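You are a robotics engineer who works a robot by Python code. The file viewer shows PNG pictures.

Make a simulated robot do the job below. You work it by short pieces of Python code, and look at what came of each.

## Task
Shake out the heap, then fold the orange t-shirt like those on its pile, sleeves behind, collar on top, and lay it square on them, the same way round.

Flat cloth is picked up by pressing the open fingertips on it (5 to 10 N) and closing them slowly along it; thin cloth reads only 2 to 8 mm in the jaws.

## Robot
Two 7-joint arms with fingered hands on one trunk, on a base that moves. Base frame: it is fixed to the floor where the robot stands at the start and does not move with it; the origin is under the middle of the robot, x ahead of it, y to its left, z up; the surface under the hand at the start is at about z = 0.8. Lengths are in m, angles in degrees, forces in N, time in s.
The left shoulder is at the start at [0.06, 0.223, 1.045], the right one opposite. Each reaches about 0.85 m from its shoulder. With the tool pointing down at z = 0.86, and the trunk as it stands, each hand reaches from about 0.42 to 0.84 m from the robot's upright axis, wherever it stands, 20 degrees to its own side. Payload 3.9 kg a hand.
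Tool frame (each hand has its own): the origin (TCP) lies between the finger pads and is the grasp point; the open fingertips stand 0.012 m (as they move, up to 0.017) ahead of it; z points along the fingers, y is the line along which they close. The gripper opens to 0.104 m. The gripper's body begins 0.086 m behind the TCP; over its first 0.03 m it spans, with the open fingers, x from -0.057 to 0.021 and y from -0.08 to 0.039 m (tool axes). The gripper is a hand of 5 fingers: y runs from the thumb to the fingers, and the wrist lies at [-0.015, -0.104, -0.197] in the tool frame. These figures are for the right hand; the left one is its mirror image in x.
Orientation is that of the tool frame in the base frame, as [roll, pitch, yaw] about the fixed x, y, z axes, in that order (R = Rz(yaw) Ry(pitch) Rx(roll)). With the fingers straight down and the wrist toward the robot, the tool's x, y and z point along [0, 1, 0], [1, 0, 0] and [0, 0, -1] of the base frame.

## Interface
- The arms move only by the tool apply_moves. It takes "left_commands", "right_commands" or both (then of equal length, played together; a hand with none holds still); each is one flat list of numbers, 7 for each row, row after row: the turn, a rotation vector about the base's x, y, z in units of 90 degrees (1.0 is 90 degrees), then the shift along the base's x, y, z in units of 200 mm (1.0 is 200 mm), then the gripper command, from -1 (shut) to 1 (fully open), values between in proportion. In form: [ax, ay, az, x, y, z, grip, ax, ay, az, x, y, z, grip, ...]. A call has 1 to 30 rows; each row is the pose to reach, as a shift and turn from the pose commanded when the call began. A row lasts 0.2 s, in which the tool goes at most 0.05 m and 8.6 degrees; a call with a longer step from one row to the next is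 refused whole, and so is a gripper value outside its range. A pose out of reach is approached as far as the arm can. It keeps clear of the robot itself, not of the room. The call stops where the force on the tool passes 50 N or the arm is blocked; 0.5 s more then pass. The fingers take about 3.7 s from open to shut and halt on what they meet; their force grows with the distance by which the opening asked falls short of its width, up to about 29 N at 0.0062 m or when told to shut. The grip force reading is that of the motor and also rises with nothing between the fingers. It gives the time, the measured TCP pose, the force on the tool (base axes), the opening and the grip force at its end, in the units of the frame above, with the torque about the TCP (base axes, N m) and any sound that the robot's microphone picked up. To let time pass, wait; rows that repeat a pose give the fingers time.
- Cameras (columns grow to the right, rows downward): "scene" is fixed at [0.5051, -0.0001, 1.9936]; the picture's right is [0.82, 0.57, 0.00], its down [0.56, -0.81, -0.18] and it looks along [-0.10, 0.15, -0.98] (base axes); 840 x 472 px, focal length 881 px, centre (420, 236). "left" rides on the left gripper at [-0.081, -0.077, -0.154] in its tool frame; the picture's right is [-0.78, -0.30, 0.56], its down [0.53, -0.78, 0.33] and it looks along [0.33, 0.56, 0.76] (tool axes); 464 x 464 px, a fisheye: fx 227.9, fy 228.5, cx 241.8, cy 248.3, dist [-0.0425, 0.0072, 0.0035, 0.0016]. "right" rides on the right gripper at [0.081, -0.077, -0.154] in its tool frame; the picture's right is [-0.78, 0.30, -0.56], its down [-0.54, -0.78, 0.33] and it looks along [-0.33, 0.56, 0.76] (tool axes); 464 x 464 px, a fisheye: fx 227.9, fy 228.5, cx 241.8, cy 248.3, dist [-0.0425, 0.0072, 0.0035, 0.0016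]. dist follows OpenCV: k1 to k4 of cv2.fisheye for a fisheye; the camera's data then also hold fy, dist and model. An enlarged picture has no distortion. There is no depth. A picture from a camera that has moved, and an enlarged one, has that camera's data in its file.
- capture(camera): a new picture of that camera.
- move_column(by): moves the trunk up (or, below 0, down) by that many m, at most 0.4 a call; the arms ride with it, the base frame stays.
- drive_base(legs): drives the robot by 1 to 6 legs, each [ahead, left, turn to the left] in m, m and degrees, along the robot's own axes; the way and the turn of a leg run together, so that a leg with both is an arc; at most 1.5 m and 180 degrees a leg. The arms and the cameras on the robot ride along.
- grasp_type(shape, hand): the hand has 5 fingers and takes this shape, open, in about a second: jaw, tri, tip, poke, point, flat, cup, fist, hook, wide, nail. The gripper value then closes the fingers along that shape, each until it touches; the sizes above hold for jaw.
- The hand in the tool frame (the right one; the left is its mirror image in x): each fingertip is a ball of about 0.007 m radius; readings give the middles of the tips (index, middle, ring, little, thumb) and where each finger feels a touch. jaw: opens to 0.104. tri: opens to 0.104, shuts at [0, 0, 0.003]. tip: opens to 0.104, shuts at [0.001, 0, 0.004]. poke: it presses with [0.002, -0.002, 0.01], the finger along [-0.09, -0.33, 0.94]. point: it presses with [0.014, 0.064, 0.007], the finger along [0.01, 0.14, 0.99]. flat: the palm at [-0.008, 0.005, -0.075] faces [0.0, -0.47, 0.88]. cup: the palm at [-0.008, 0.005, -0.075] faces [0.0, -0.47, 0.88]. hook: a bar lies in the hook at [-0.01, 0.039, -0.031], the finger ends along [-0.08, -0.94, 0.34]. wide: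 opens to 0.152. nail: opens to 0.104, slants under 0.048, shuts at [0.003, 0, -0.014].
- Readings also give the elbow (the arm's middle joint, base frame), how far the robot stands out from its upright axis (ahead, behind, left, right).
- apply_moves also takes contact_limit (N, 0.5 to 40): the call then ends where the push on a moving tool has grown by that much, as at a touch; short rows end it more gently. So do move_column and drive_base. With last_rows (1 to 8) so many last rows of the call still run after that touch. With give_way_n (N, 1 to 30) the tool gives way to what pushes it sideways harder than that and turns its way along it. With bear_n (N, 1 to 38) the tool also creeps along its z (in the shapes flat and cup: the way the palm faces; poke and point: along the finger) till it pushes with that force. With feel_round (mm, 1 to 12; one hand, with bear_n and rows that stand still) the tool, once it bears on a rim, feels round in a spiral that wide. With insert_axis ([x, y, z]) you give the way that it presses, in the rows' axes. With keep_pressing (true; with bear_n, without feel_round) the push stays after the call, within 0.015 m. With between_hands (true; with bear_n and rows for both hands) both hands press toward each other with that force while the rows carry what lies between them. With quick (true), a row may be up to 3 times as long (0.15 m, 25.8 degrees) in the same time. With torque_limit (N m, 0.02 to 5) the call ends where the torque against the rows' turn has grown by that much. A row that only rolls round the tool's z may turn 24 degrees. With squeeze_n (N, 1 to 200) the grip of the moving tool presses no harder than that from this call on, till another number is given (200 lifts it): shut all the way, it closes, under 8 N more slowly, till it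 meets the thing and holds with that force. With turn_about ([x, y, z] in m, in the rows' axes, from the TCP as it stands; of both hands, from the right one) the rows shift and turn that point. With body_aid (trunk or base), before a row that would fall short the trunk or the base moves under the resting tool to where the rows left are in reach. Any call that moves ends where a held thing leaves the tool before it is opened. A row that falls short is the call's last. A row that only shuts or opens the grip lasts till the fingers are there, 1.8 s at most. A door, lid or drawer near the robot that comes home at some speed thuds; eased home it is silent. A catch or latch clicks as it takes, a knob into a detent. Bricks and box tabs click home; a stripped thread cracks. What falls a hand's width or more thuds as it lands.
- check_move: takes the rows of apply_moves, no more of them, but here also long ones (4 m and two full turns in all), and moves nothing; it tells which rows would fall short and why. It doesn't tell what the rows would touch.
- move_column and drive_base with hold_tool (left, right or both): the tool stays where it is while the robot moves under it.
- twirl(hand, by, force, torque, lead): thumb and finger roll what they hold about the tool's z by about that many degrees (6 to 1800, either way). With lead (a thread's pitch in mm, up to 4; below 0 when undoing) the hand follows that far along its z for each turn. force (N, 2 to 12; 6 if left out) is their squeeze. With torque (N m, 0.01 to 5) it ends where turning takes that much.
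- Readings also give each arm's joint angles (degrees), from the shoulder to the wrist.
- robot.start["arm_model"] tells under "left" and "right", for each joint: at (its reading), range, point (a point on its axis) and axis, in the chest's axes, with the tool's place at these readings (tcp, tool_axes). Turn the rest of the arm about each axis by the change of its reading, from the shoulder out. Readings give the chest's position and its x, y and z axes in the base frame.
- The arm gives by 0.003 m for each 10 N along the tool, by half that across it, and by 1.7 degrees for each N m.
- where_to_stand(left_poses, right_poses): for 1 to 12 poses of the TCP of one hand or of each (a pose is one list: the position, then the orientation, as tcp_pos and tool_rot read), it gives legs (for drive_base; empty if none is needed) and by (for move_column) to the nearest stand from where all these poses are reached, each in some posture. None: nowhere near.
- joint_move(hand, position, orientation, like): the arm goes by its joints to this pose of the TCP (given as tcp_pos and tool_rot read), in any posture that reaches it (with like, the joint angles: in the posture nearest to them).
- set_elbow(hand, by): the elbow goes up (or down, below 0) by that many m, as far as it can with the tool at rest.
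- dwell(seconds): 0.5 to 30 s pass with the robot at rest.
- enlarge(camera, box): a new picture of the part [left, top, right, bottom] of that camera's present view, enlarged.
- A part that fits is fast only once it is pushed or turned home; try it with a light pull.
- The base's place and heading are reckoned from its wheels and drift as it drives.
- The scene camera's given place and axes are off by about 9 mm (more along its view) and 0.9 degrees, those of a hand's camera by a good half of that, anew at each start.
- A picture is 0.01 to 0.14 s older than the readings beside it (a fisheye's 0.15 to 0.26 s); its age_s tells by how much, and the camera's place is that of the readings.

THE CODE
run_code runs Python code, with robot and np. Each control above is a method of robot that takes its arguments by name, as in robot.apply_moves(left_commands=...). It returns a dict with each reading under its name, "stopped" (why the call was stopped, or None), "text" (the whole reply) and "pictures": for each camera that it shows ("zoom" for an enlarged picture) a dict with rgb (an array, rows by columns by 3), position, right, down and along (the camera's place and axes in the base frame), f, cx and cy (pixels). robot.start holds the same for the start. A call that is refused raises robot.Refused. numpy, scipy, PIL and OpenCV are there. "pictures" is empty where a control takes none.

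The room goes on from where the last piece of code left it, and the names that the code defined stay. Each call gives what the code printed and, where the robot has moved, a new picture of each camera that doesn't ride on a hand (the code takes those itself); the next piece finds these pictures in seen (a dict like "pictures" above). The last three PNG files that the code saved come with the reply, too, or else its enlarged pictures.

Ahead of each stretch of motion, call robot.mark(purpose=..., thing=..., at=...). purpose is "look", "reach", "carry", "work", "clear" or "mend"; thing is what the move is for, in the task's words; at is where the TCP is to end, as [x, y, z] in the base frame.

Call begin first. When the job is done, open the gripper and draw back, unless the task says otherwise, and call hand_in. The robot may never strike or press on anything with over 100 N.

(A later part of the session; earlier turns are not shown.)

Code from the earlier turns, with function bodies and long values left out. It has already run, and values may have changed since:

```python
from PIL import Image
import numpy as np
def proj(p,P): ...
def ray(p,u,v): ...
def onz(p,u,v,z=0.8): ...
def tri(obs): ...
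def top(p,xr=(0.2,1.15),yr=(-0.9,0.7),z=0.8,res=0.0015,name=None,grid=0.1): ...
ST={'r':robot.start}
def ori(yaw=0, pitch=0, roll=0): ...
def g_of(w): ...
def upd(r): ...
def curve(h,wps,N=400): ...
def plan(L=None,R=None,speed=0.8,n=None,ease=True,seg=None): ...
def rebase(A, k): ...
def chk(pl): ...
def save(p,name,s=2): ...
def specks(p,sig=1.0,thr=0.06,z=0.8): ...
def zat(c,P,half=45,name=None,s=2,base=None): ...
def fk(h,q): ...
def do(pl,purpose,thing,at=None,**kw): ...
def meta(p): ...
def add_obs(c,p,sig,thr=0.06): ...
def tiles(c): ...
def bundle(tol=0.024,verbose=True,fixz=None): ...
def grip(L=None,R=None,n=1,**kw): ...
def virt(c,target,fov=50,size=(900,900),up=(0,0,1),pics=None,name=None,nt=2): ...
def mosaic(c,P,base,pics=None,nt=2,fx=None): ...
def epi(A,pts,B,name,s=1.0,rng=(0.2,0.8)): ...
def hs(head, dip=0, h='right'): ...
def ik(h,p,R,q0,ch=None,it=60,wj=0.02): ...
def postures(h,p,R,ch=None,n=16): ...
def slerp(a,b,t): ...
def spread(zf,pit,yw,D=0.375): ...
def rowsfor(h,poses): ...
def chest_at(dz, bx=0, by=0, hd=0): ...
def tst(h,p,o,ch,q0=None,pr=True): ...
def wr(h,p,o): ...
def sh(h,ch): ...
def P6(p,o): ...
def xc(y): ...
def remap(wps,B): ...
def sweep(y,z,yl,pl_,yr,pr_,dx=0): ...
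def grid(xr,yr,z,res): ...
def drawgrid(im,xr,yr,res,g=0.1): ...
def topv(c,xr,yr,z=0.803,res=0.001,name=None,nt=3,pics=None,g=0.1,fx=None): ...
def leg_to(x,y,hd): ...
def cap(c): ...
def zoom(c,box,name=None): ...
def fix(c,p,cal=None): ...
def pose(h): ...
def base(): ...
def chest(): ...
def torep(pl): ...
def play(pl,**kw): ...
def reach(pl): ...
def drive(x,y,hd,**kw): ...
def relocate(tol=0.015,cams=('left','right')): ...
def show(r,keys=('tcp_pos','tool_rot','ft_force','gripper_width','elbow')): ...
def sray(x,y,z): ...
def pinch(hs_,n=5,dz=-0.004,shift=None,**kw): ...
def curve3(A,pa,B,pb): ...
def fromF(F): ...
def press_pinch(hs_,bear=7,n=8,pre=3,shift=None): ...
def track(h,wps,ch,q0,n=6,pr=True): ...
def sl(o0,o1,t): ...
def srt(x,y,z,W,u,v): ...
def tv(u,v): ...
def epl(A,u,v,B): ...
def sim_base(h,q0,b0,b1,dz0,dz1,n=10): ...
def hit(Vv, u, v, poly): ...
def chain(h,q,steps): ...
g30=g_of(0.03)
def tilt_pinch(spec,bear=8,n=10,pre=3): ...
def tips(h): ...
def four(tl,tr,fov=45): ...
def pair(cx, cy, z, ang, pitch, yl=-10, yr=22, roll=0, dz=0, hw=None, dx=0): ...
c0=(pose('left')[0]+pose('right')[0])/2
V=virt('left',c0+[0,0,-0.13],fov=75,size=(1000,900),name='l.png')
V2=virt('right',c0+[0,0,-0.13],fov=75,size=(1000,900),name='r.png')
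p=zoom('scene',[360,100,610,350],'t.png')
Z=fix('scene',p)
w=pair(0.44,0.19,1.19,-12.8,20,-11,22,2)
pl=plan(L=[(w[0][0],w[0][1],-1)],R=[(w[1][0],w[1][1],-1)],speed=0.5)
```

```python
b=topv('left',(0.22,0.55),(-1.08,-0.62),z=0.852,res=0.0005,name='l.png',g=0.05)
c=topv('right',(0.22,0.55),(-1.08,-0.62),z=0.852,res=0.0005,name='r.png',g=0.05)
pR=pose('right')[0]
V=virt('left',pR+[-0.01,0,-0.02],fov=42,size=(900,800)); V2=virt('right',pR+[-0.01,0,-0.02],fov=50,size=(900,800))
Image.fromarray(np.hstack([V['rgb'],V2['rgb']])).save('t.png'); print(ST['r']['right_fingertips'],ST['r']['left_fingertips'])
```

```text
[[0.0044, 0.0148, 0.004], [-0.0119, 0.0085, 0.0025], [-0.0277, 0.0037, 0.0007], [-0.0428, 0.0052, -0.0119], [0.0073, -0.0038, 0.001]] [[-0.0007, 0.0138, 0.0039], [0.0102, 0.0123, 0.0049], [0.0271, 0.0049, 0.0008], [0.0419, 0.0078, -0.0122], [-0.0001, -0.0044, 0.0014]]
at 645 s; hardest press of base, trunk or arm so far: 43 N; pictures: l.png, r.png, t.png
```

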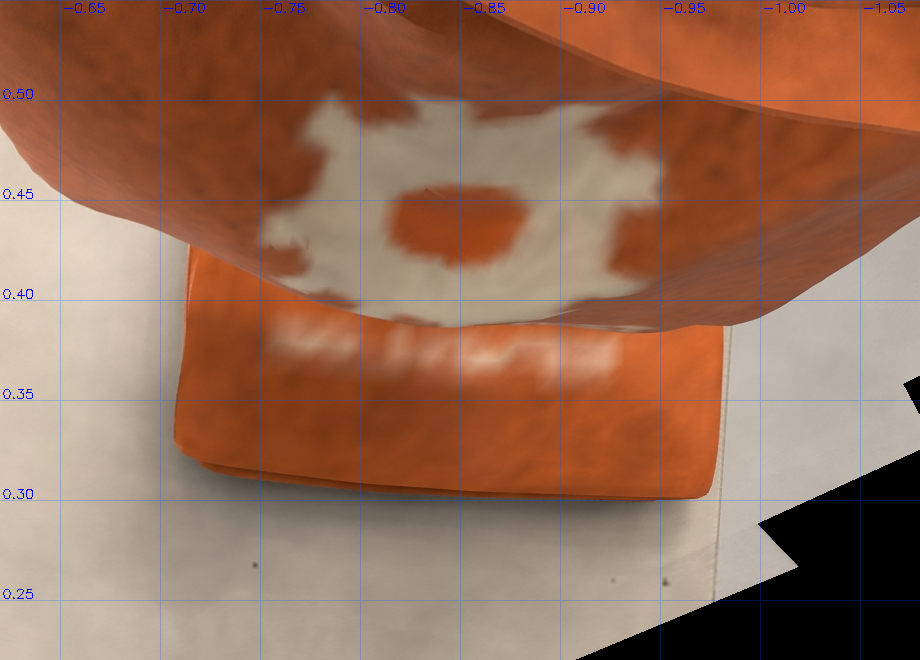

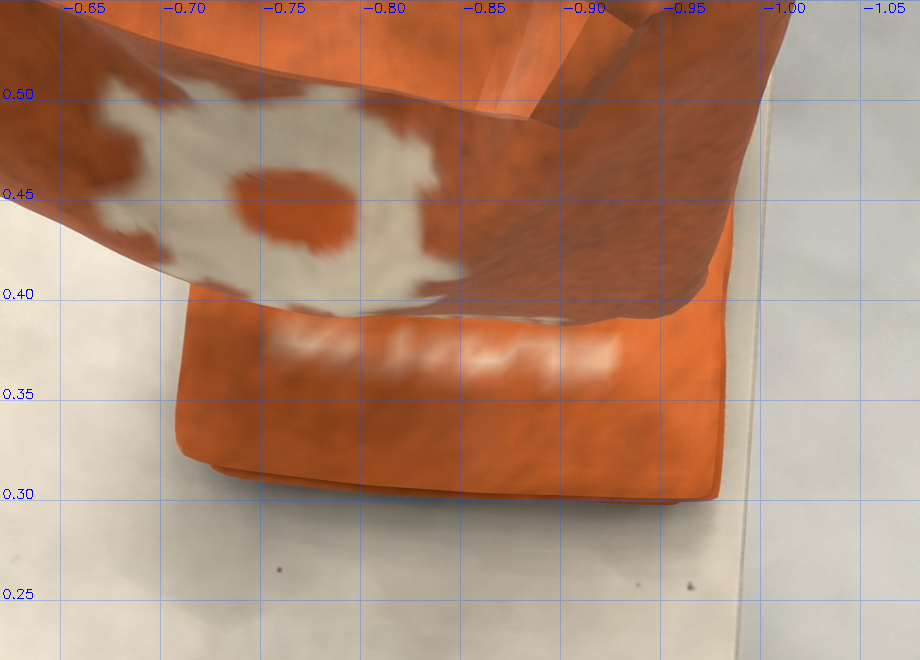

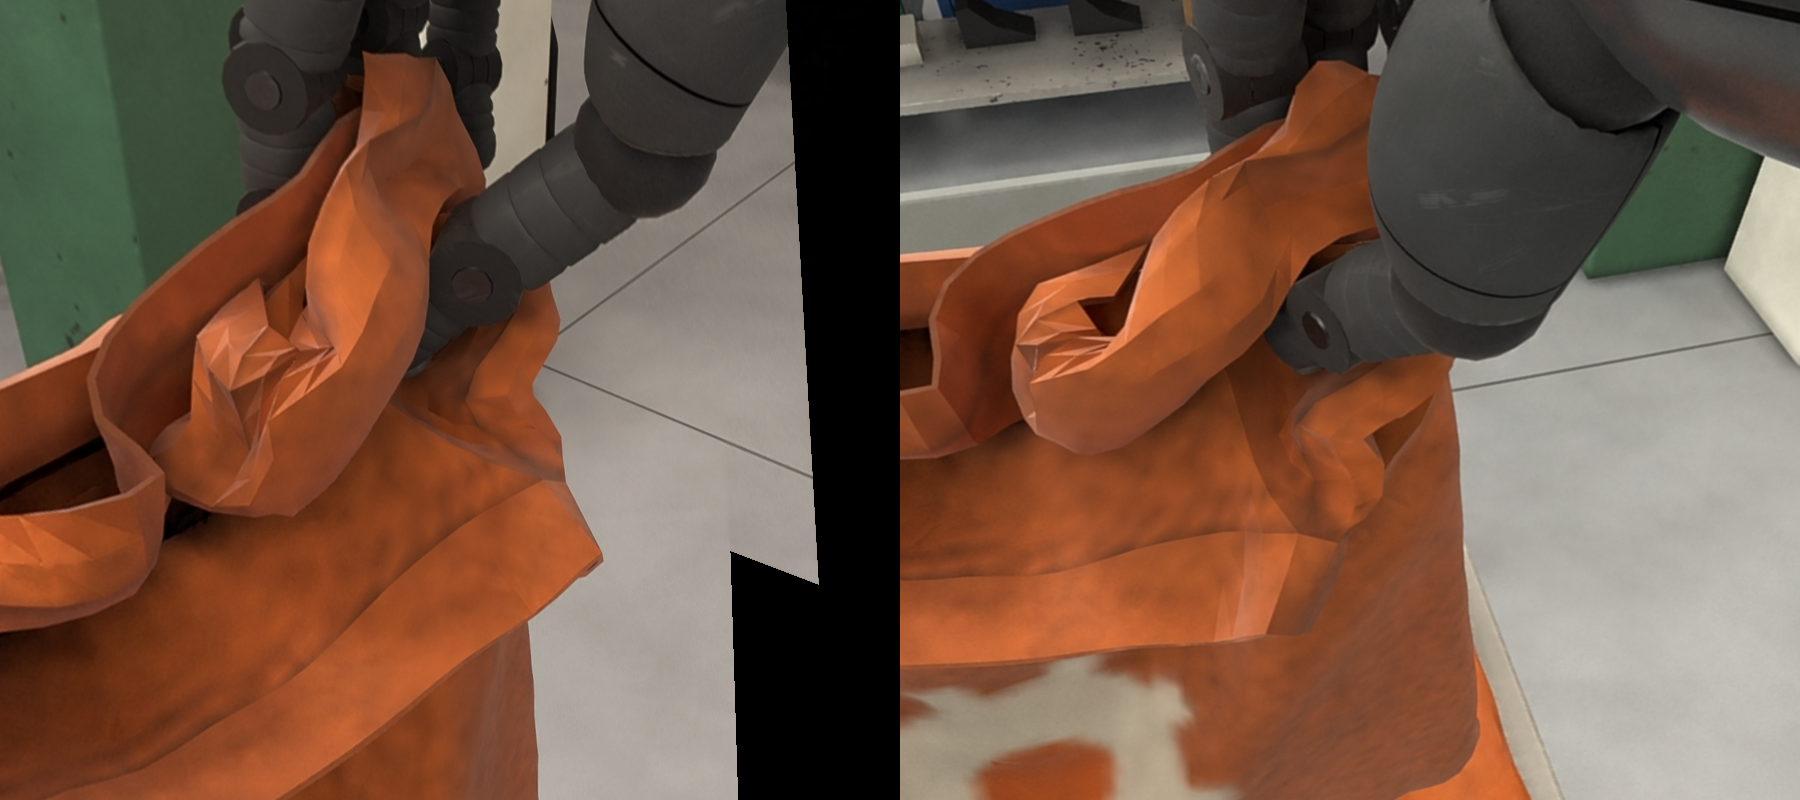

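```python
c0=(pose('left')[0]+pose('right')[0])/2
V=virt('left',c0+[0,0,-0.22],fov=62,size=(1000,700),up=(1,0,0.3),name='l.png')
V2=virt('right',c0+[0,0,-0.22],fov=62,size=(1000,700),up=(1,0,0.3),name='r.png')
print(V['position'],V2['position'])
```

```text
[ 0.25463851 -0.74015119  1.29784648] [ 0.23607698 -0.85296923  1.31095542]
at 645 s; hardest press of base, trunk or arm so far: 43 N; pictures: l.png, r.png
```

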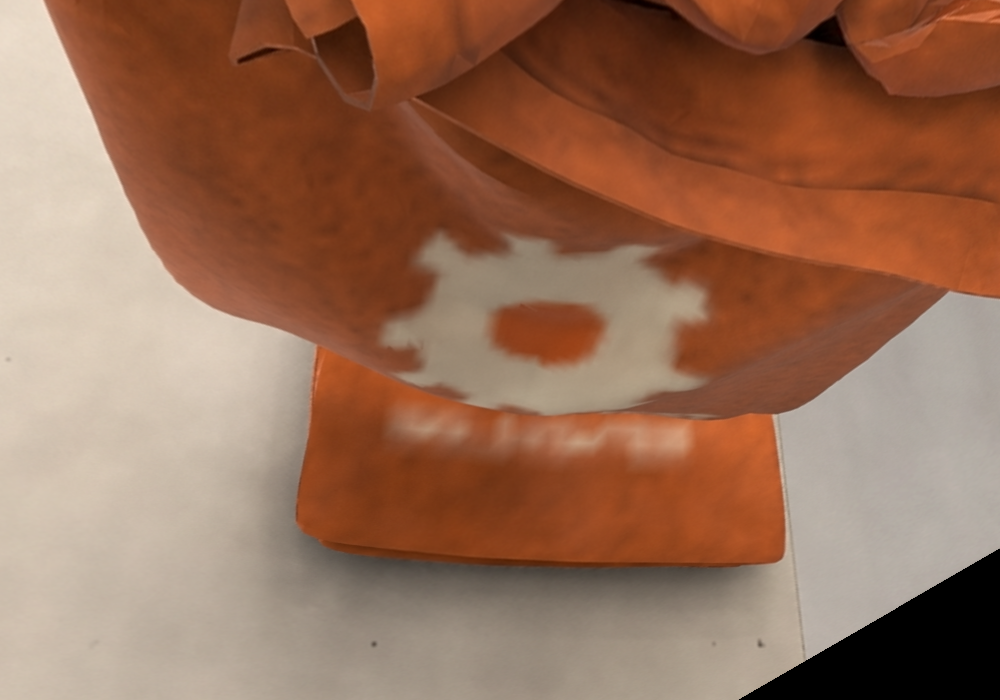

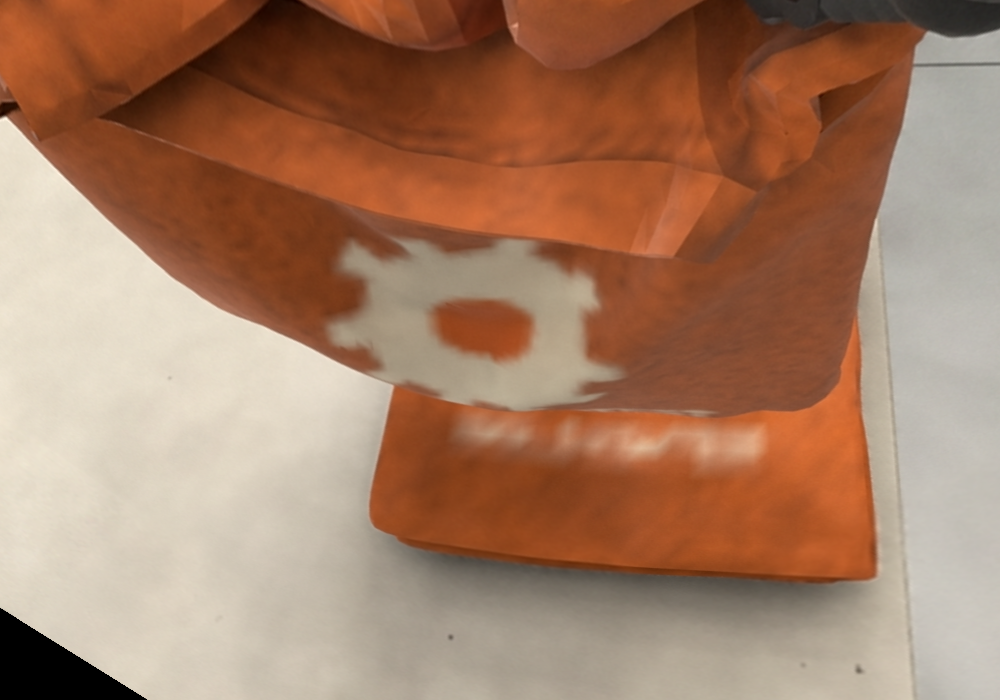

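```python
for nm,a_,b_ in [('gear',(548,332),(484,328)),('left corner',(190,293),(200,297)),('left side',(155,252),(168,272)),('right corner',(785,412),(812,404)),('text end',(712,417),(712,416)),('pile L',(302,531),(376,527)),('pile R',(781,561),(874,576)),('speck',(374,644),(451,637)),('speck2',(761,644),(859,669))]:
    print(nm,*[np.round(x,4) for x in tri([(V,*a_),(V2,*b_)])])
print(c0)
```

```text
gear [ 0.3606 -0.803   1.0387] [0.0004 0.0004]
left corner [ 0.3808 -0.6816  1.0254] [0.0018 0.0018]
left side [ 0.3893 -0.6713  1.0352] [0.0002 0.0002]
right corner [ 0.3587 -0.9336  0.9536] [0.0009 0.0009]
text end [ 0.3498 -0.8895  0.97  ] [0.0008 0.0008]
pile L [ 0.3253 -0.7096  0.8412] [0.0006 0.0006]
pile R [ 0.3044 -0.9839  0.8299] [0.0005 0.0005]
speck [ 0.2689 -0.7485  0.7949] [0.0002 0.0002]
speck2 [ 0.2592 -0.9783  0.7992] [0.0001 0.0001]
[ 0.38067354 -0.79819157  1.18965   ]
at 645 s; hardest press of base, trunk or arm so far: 43 N; pictures: none, as the robot has not moved
```

```python
def ax(x,off=0.005): return -0.8445-0.066*(x-0.306)+off
def at(x,z,pitch,off=0.005,**k): return pair(x,ax(x,off),z,-3.8,pitch,-11,22,2,**k)
def run(W,purpose,thing,speed=0.4,g=None,n=None,**kw):
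    gs=g or [-1]*len(W)
    pl=plan(L=[(w[0][0],w[0][1],q) for w,q in zip(W,gs)],R=[(w[1][0],w[1][1],q) for w,q in zip(W,gs)],speed=speed,n=n,**kw)
    return do(pl,purpose,thing)
r=run([at(0.335,1.168,21),at(0.319,1.138,21),at(0.323,1.120,20),at(0.35,1.104,16),at(0.39,1.076,10),at(0.43,1.042,4)],'carry','folded orange t-shirt',speed=0.3)
b=topv('left',(0.22,0.55),(-1.05,-0.65),z=0.865,res=0.0005,name='l.png',g=0.05)
c=topv('right',(0.22,0.55),(-1.05,-0.65),z=0.865,res=0.0005,name='r.png',g=0.05)
Image.fromarray(np.hstack([np.array(Image.open('l.png')),np.array(Image.open('r.png'))])).save('t.png')
save(cap('left'),'l.png',2); save(cap('right'),'r.png',2)
```

```text
t 651.2 stopped: None ['hardest press of base, trunk or arm so far: 43 N']
  left tcp_pos=[0.4345, -0.7585, 1.0415] tool_rot=[175.7, 0.0, 75.0] ft_force=[-1.4, -0.4, -0.7] gripper_width=0.0053 elbow=[0.302, -0.414, 1.178]
  right tcp_pos=[0.4214, -0.9441, 1.0416] tool_rot=[175.8, -1.9, 107.8] ft_force=[0.1, 0.2, -0.7] gripper_width=0.0028 elbow=[0.102, -1.217, 1.225]
at 652 s; hardest press of base, trunk or arm so far: 43 N; pictures: scene, t.png, l.png, r.png
```

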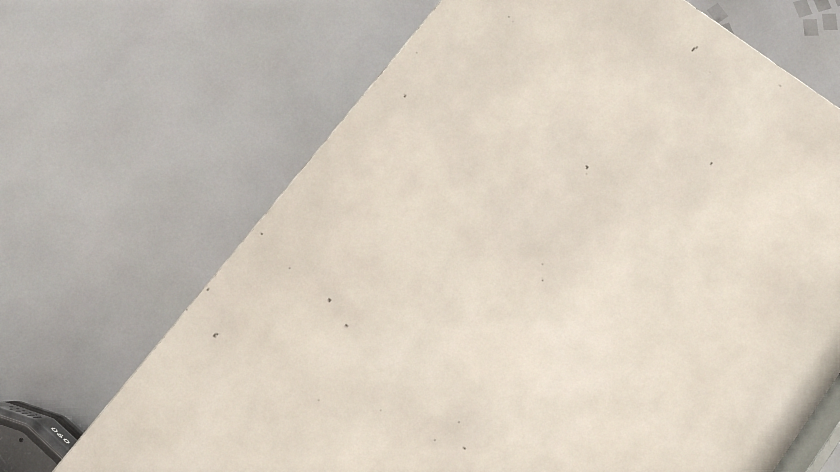

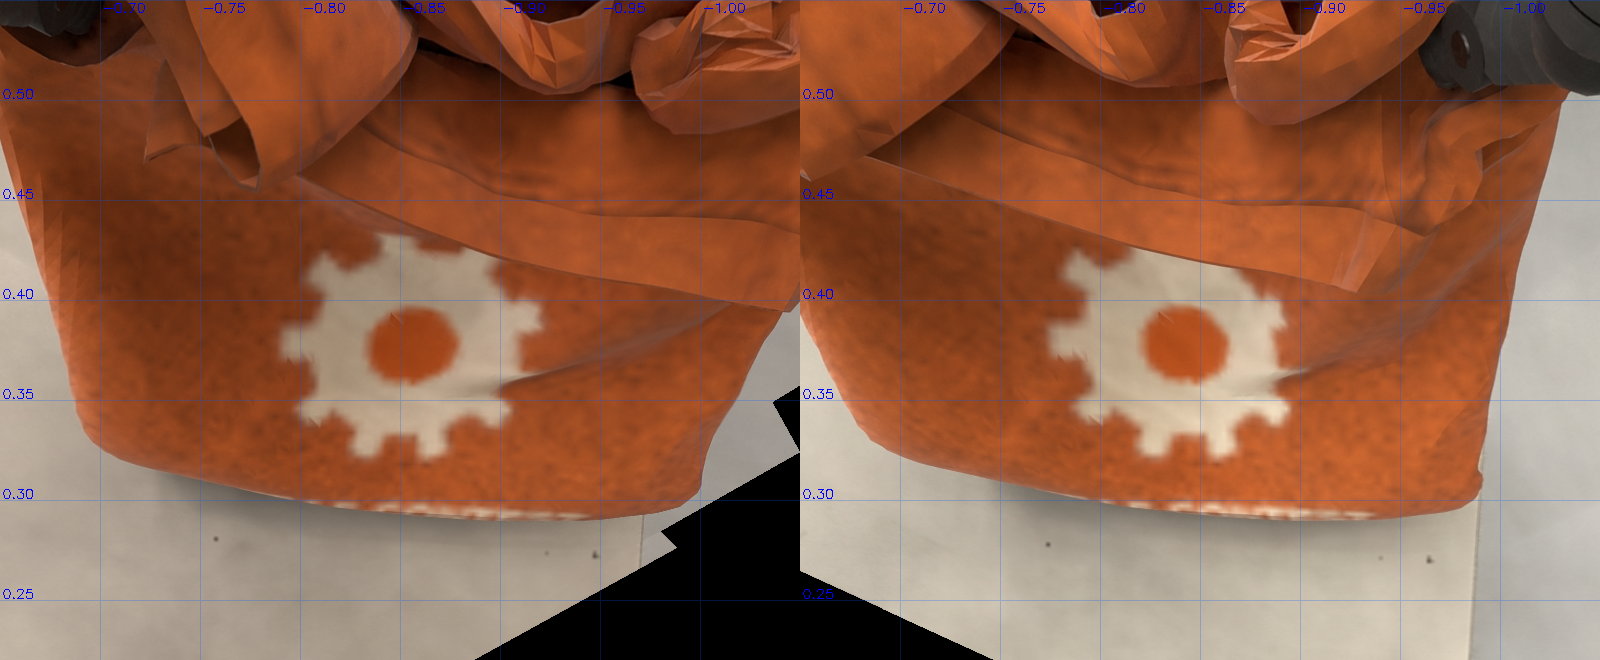

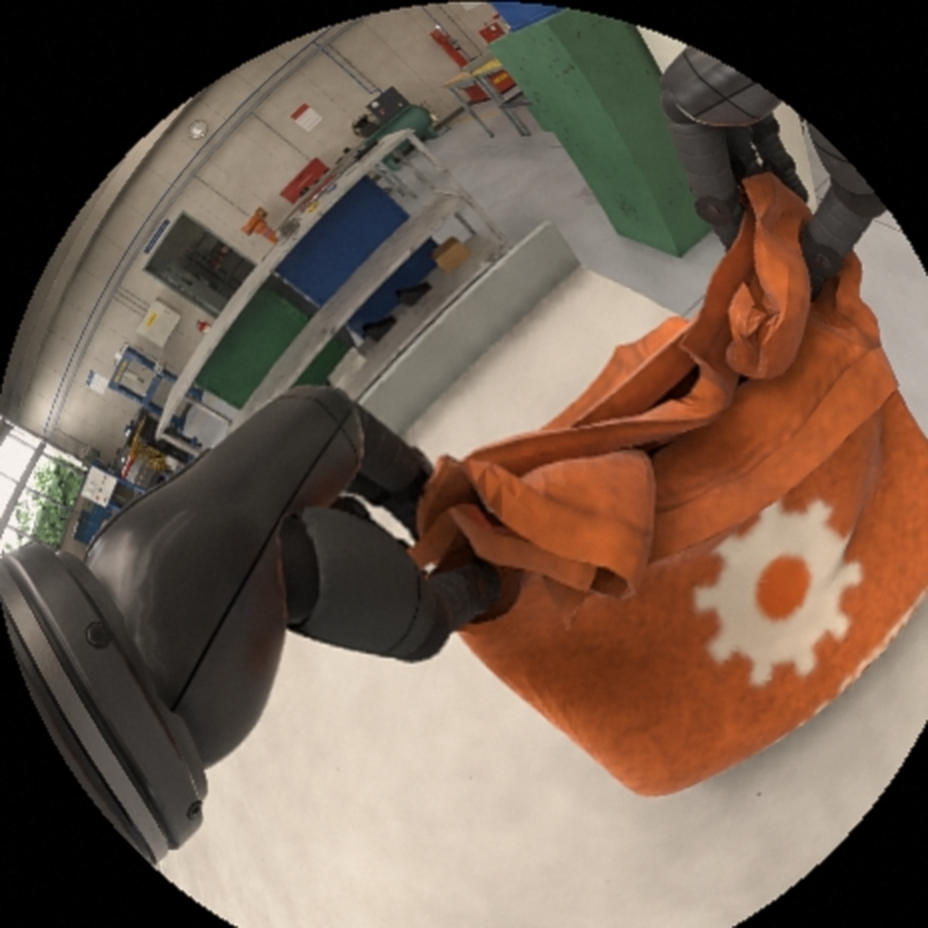

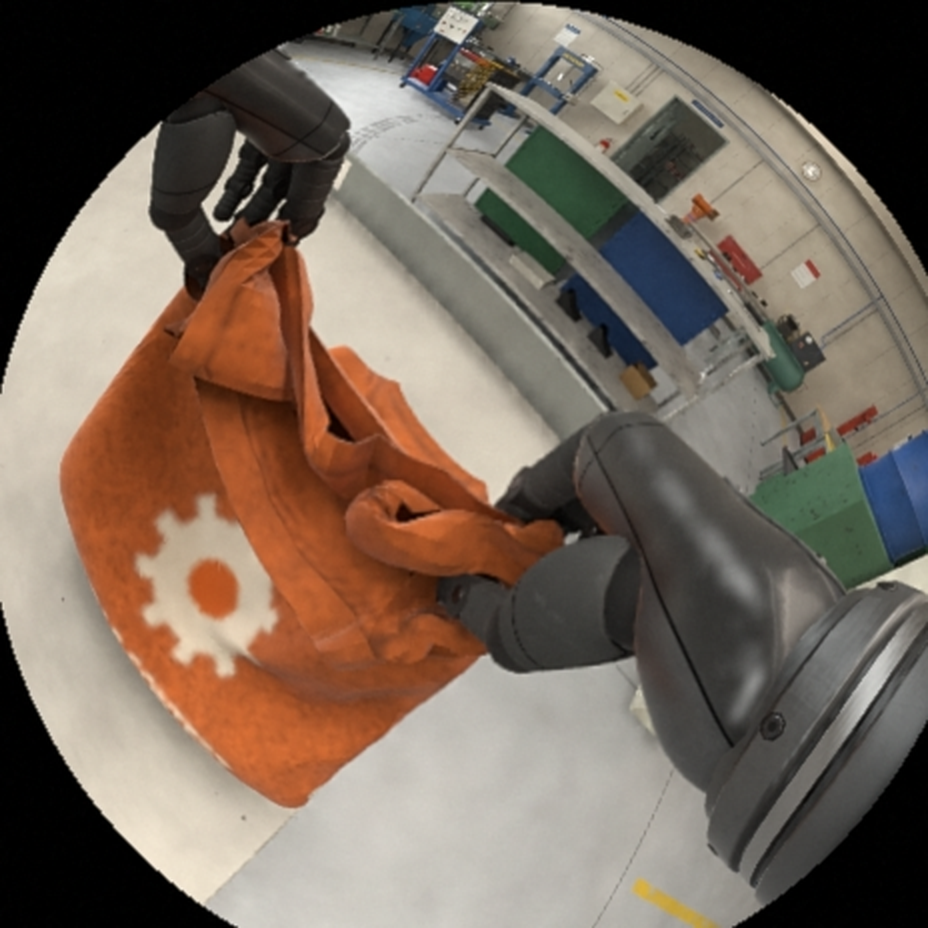

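```python
cl=fix('left',cap('left'))['position']; cr=fix('right',cap('right'))['position']
def tp(a,b,z):
    # a,b: the same feature's (x,y) in the left and right top views made at height z
    A=np.zeros((3,3));B=np.zeros(3)
    for c,p in ((cl,a),(cr,b)):
        d=np.array([p[0],p[1],z])-c; d/=np.linalg.norm(d); M=np.eye(3)-np.outer(d,d); A+=M; B+=M@c
    return np.round(np.linalg.solve(A,B),4)
px=lambda u,v:(0.55-v*0.0005,-0.65-u*0.0005)
for nm,a_,b_ in [('gear centre',(413,345),(1185-800,343)),('tooth low L',(365,457),(1153-800,457)),('tooth low R',(432,460),(1224-800,459)),('tooth L',(282,343),(1049-800,341)),('tooth R',(511,409),(1289-800,409)),('text end',(588,517),(1378-800,516)),('left corner',(100,447),(882-800,448)),('right corner',(690,503),(1474-800,503))]:
    print(nm,tp(px(*a_),px(*b_),0.865))
```

```text
gear centre [ 0.3718 -0.8496  0.9066]
tooth low L [ 0.322  -0.8307  0.8842]
tooth low R [ 0.3207 -0.8634  0.8781]
tooth L [ 0.3715 -0.7931  0.9142]
tooth R [ 0.344  -0.8949  0.8977]
text end [ 0.2936 -0.937   0.8806]
left corner [ 0.3266 -0.7096  0.8942]
right corner [ 0.3008 -0.9806  0.8886]
at 652 s; hardest press of base, trunk or arm so far: 43 N; pictures: none, as the robot has not moved
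```

```python
r=run([at(0.475,1.014,-1),at(0.518,0.982,-6)],'carry','folded orange t-shirt',speed=0.3)
def both(z,xr=(0.24,0.70),yr=(-1.05,-0.65),res=0.0005,name='t.png'):
    global cl,cr
    topv('left',xr,yr,z=z,res=res,name='l.png',g=0.05); topv('right',xr,yr,z=z,res=res,name='r.png',g=0.05)
    Image.fromarray(np.hstack([np.array(Image.open('l.png')),np.array(Image.open('r.png'))])).save(name)
    cl=fix('left',cap('left'))['position']; cr=fix('right',cap('right'))['position']
both(0.875)
save(cap('left'),'l.png',2); save(cap('right'),'r.png',2)
```

```text
t 654.3 stopped: None ['hardest press of base, trunk or arm so far: 43 N']
  left tcp_pos=[0.5207, -0.7645, 0.9819] tool_rot=[-174.0, 0.1, 75.0] ft_force=[-1.6, -0.5, -0.6] gripper_width=0.005 elbow=[0.315, -0.455, 1.147]
  right tcp_pos=[0.5084, -0.9514, 0.9824] tool_rot=[-174.0, -2.1, 108.4] ft_force=[0.2, 0.7, -0.7] gripper_width=0.0028 elbow=[0.179, -1.161, 1.206]
at 658 s; hardest press of base, trunk or arm so far: 43 N; pictures: scene, t.png, l.png, r.png
```

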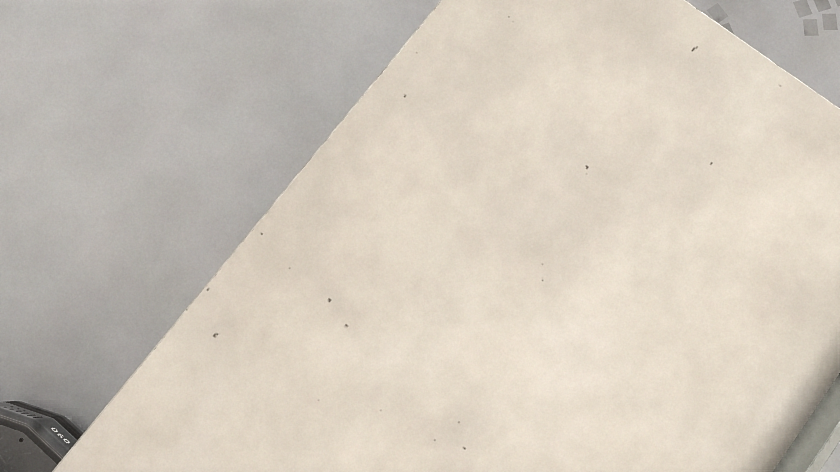

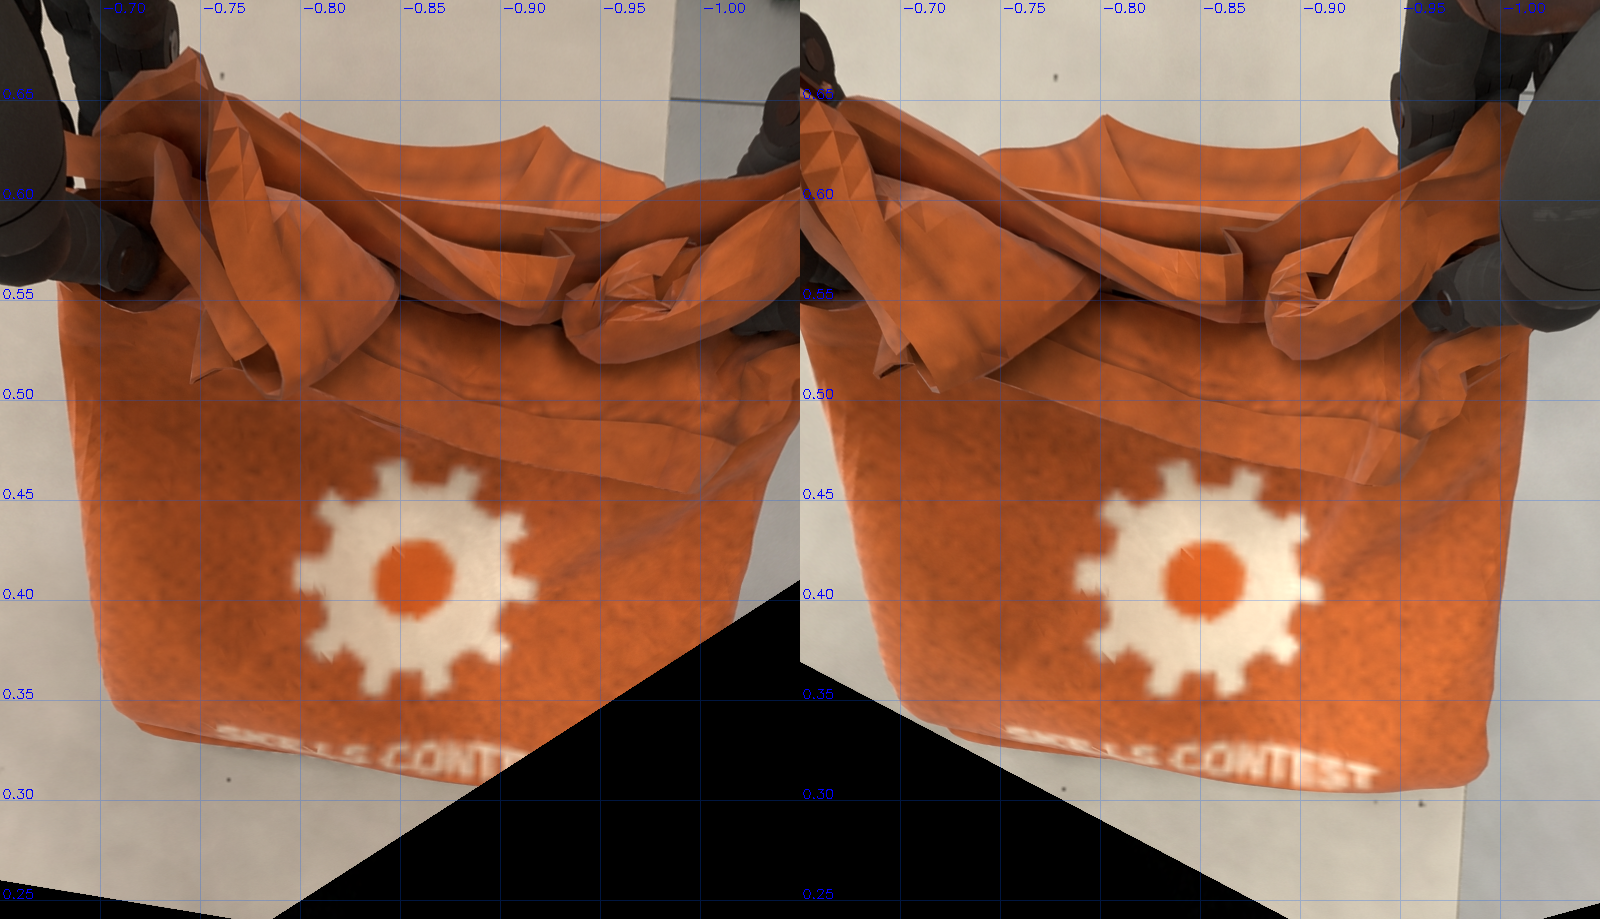

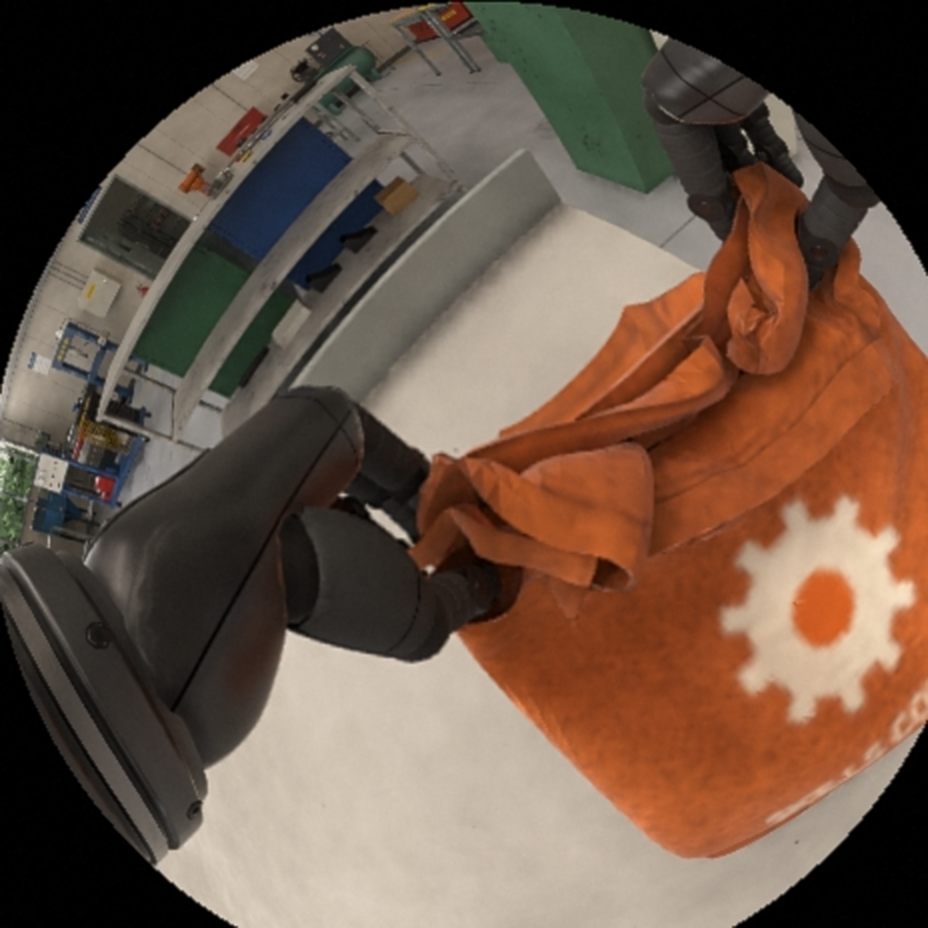

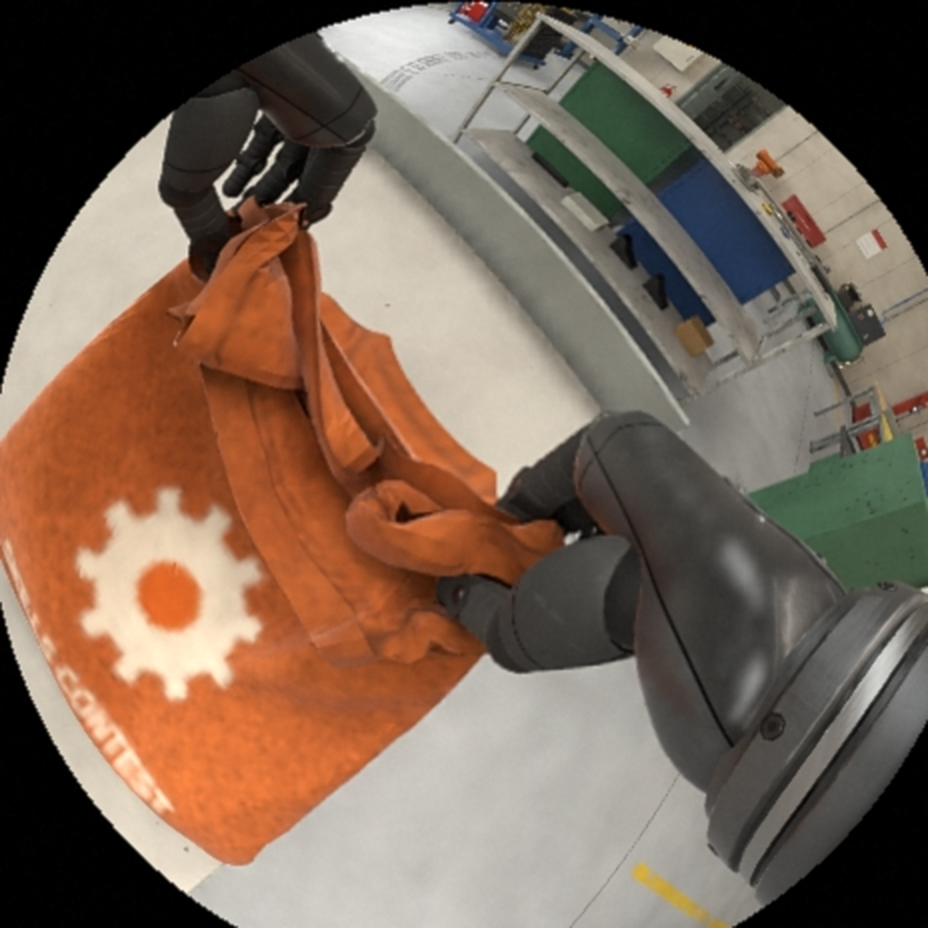

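```python
r=run([at(0.538,0.95,-12,0.006,dx=-0.010),at(0.550,0.912,-18,0.007,dx=-0.014)],'carry','folded orange t-shirt',speed=0.25)
both(0.885,xr=(0.28,0.72))
pL=pose('left')[0]; pR=pose('right')[0]
V=virt('left',pR+[-0.01,0.02,-0.01],fov=55,size=(900,750)); V2=virt('right',pL+[-0.01,-0.02,-0.01],fov=55,size=(900,750))
Image.fromarray(np.hstack([V2['rgb'],V['rgb']])).save('l.png'); save(cap('right'),'r.png',2)
```

```text
t 660.4 stopped: None ['hardest press of base, trunk or arm so far: 43 N']
  left tcp_pos=[0.5465, -0.764, 0.9115] tool_rot=[-161.7, -0.1, 75.3] ft_force=[-0.9, -0.7, 0.0] gripper_width=0.005 elbow=[0.321, -0.504, 1.113]
  right tcp_pos=[0.5475, -0.9514, 0.9118] tool_rot=[-162.0, -2.3, 108.1] ft_force=[-0.1, 0.7, -0.2] gripper_width=0.0028 elbow=[0.234, -1.095, 1.162]
at 661 s; hardest press of base, trunk or arm so far: 43 N; pictures: scene, t.png, l.png, r.png
```

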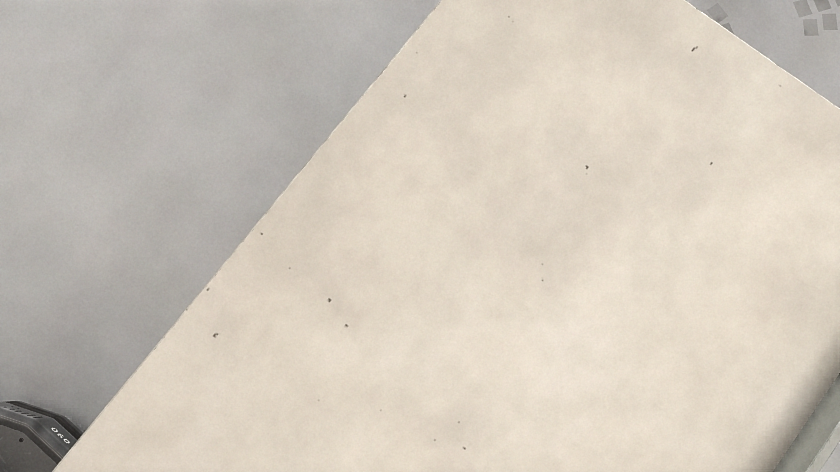

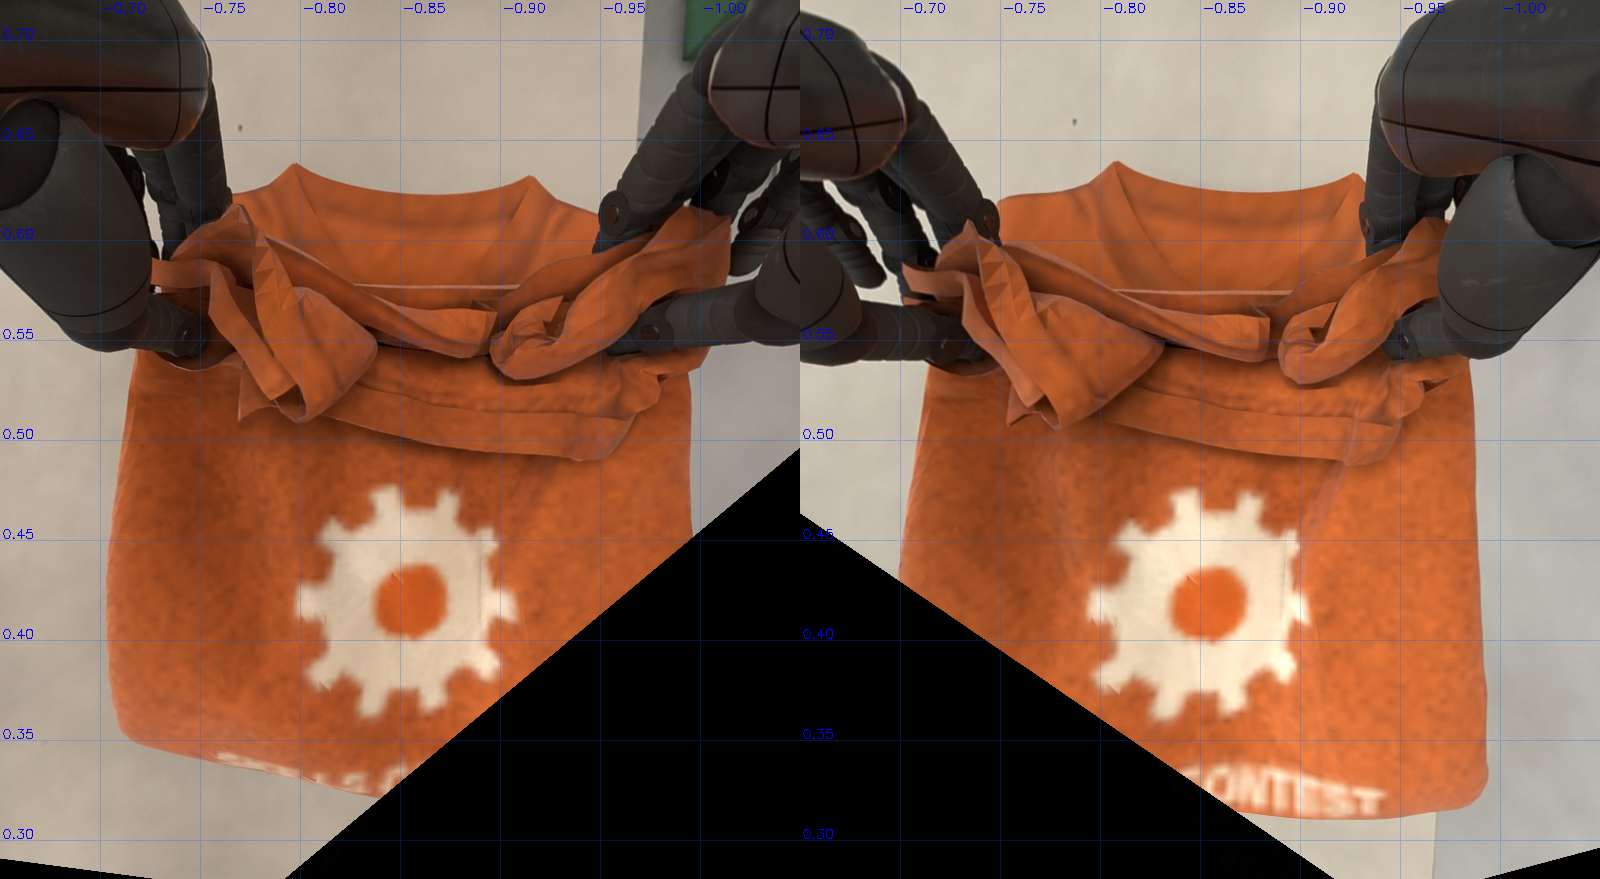

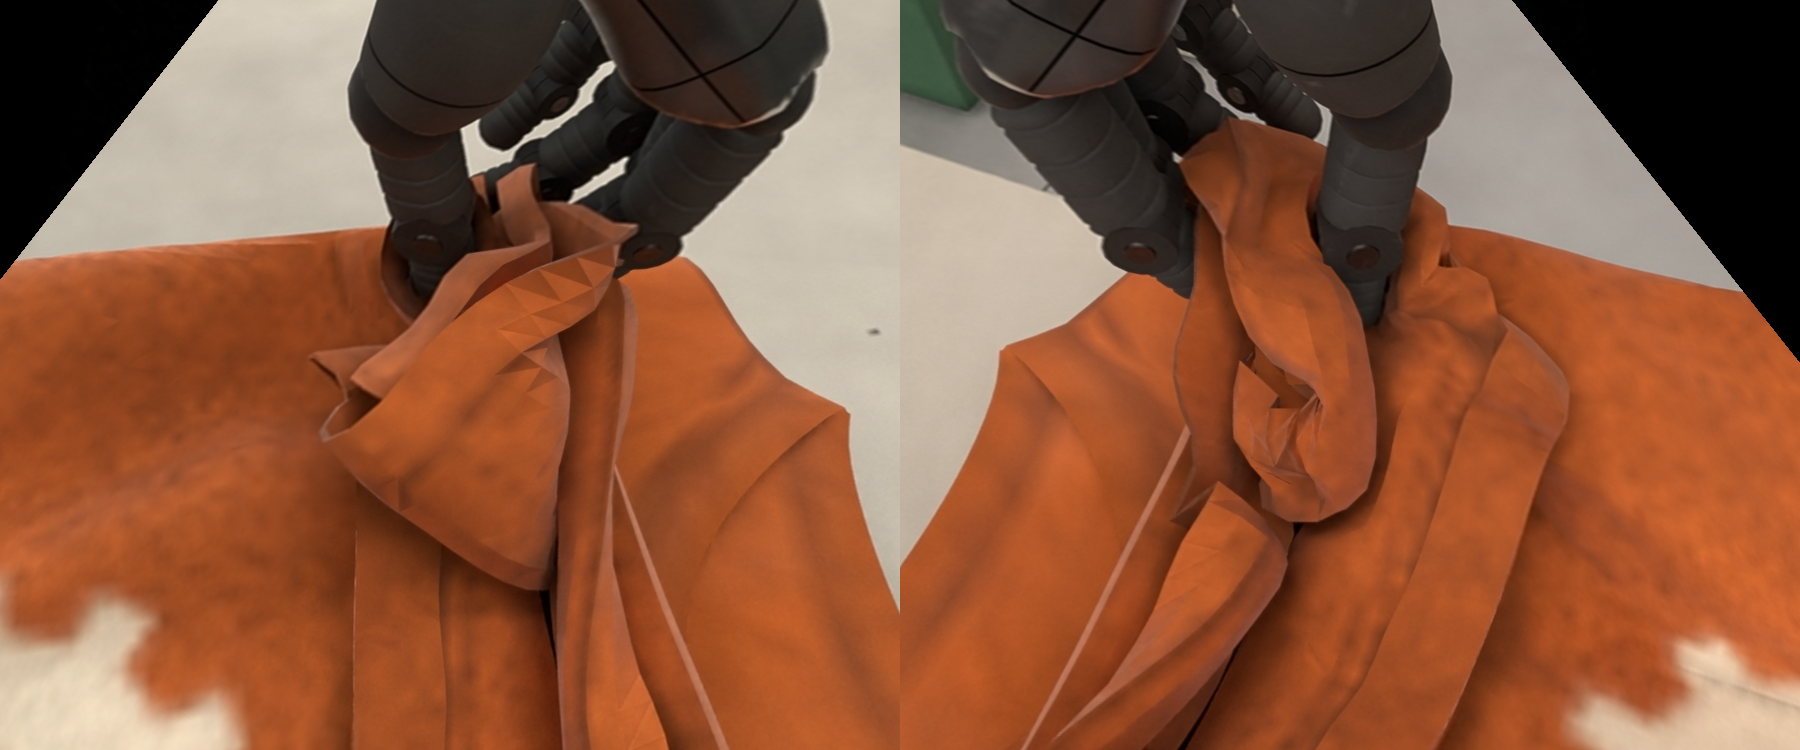

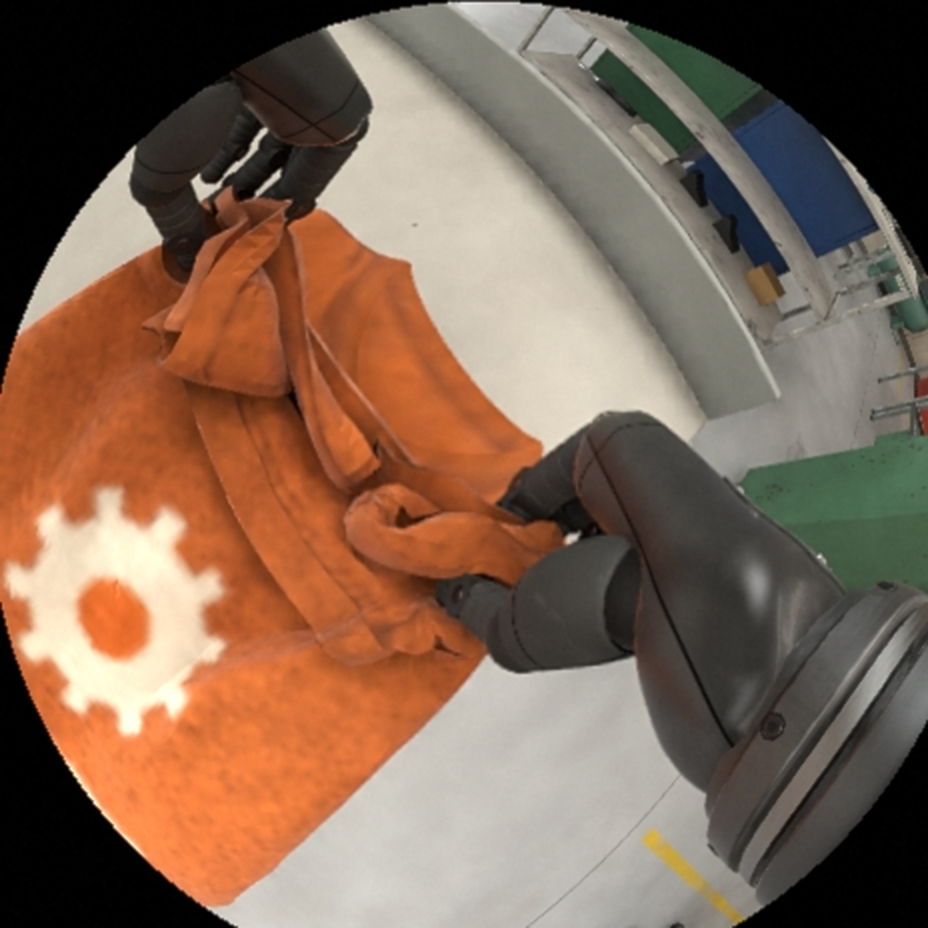

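```python
k=dict(dx=-0.014)
r=run([at(0.566,0.907,-12,0.007,**k)],'work','collar of the orange t-shirt',g=[g30],n=6,ease=False)
W=[at(0.60,0.901,-3,0.007,**k),at(0.64,0.899,4,0.007,**k),at(0.672,0.897,6,0.007,**k)]
r=run(W,'work','collar of the orange t-shirt',g=[g30]*3,speed=0.22)
print(tips('left')[4],tips('right')[4])
both(0.885,xr=(0.36,0.74))
pL=pose('left')[0]; pR=pose('right')[0]
V=virt('left',pR+[-0.05,0.02,-0.01],fov=55,size=(900,750)); V2=virt('right',pL+[-0.05,-0.02,-0.01],fov=55,size=(900,750))
Image.fromarray(np.hstack([V2['rgb'],V['rgb']])).save('l.png'); save(cap('right'),'r.png',2)
```

```text
t 663.1 stopped: None ['hardest press of base, trunk or arm so far: 43 N']
  left tcp_pos=[0.5615, -0.765, 0.9074] tool_rot=[-167.9, 0.1, 75.3] ft_force=[-1.6, 0.1, -0.4] gripper_width=0.0285 elbow=[0.321, -0.492, 1.112]
  right tcp_pos=[0.5636, -0.953, 0.9068] tool_rot=[-167.9, -1.8, 108.3] ft_force=[0.2, 0.1, -0.4] gripper_width=0.0288 elbow=[0.23, -1.104, 1.16]
t 667.0 stopped: None ['hardest press of base, trunk or arm so far: 43 N']
  left tcp_pos=[0.669, -0.7722, 0.8963] tool_rot=[173.8, -0.3, 74.8] ft_force=[-1.0, 0.4, -0.2] gripper_width=0.0288 elbow=[0.319, -0.527, 1.094]
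  right tcp_pos=[0.6698, -0.9601, 0.8969] tool_rot=[174.4, -2.1, 107.9] ft_force=[0.3, 0.1, -0.4] gripper_width=0.0301 elbow=[0.255, -1.051, 1.108]
[ 0.6501 -0.7615  0.8907] [ 0.6515 -0.9612  0.8905]
at 667 s; hardest press of base, trunk or arm so far: 43 N; pictures: scene, t.png, l.png, r.png
```

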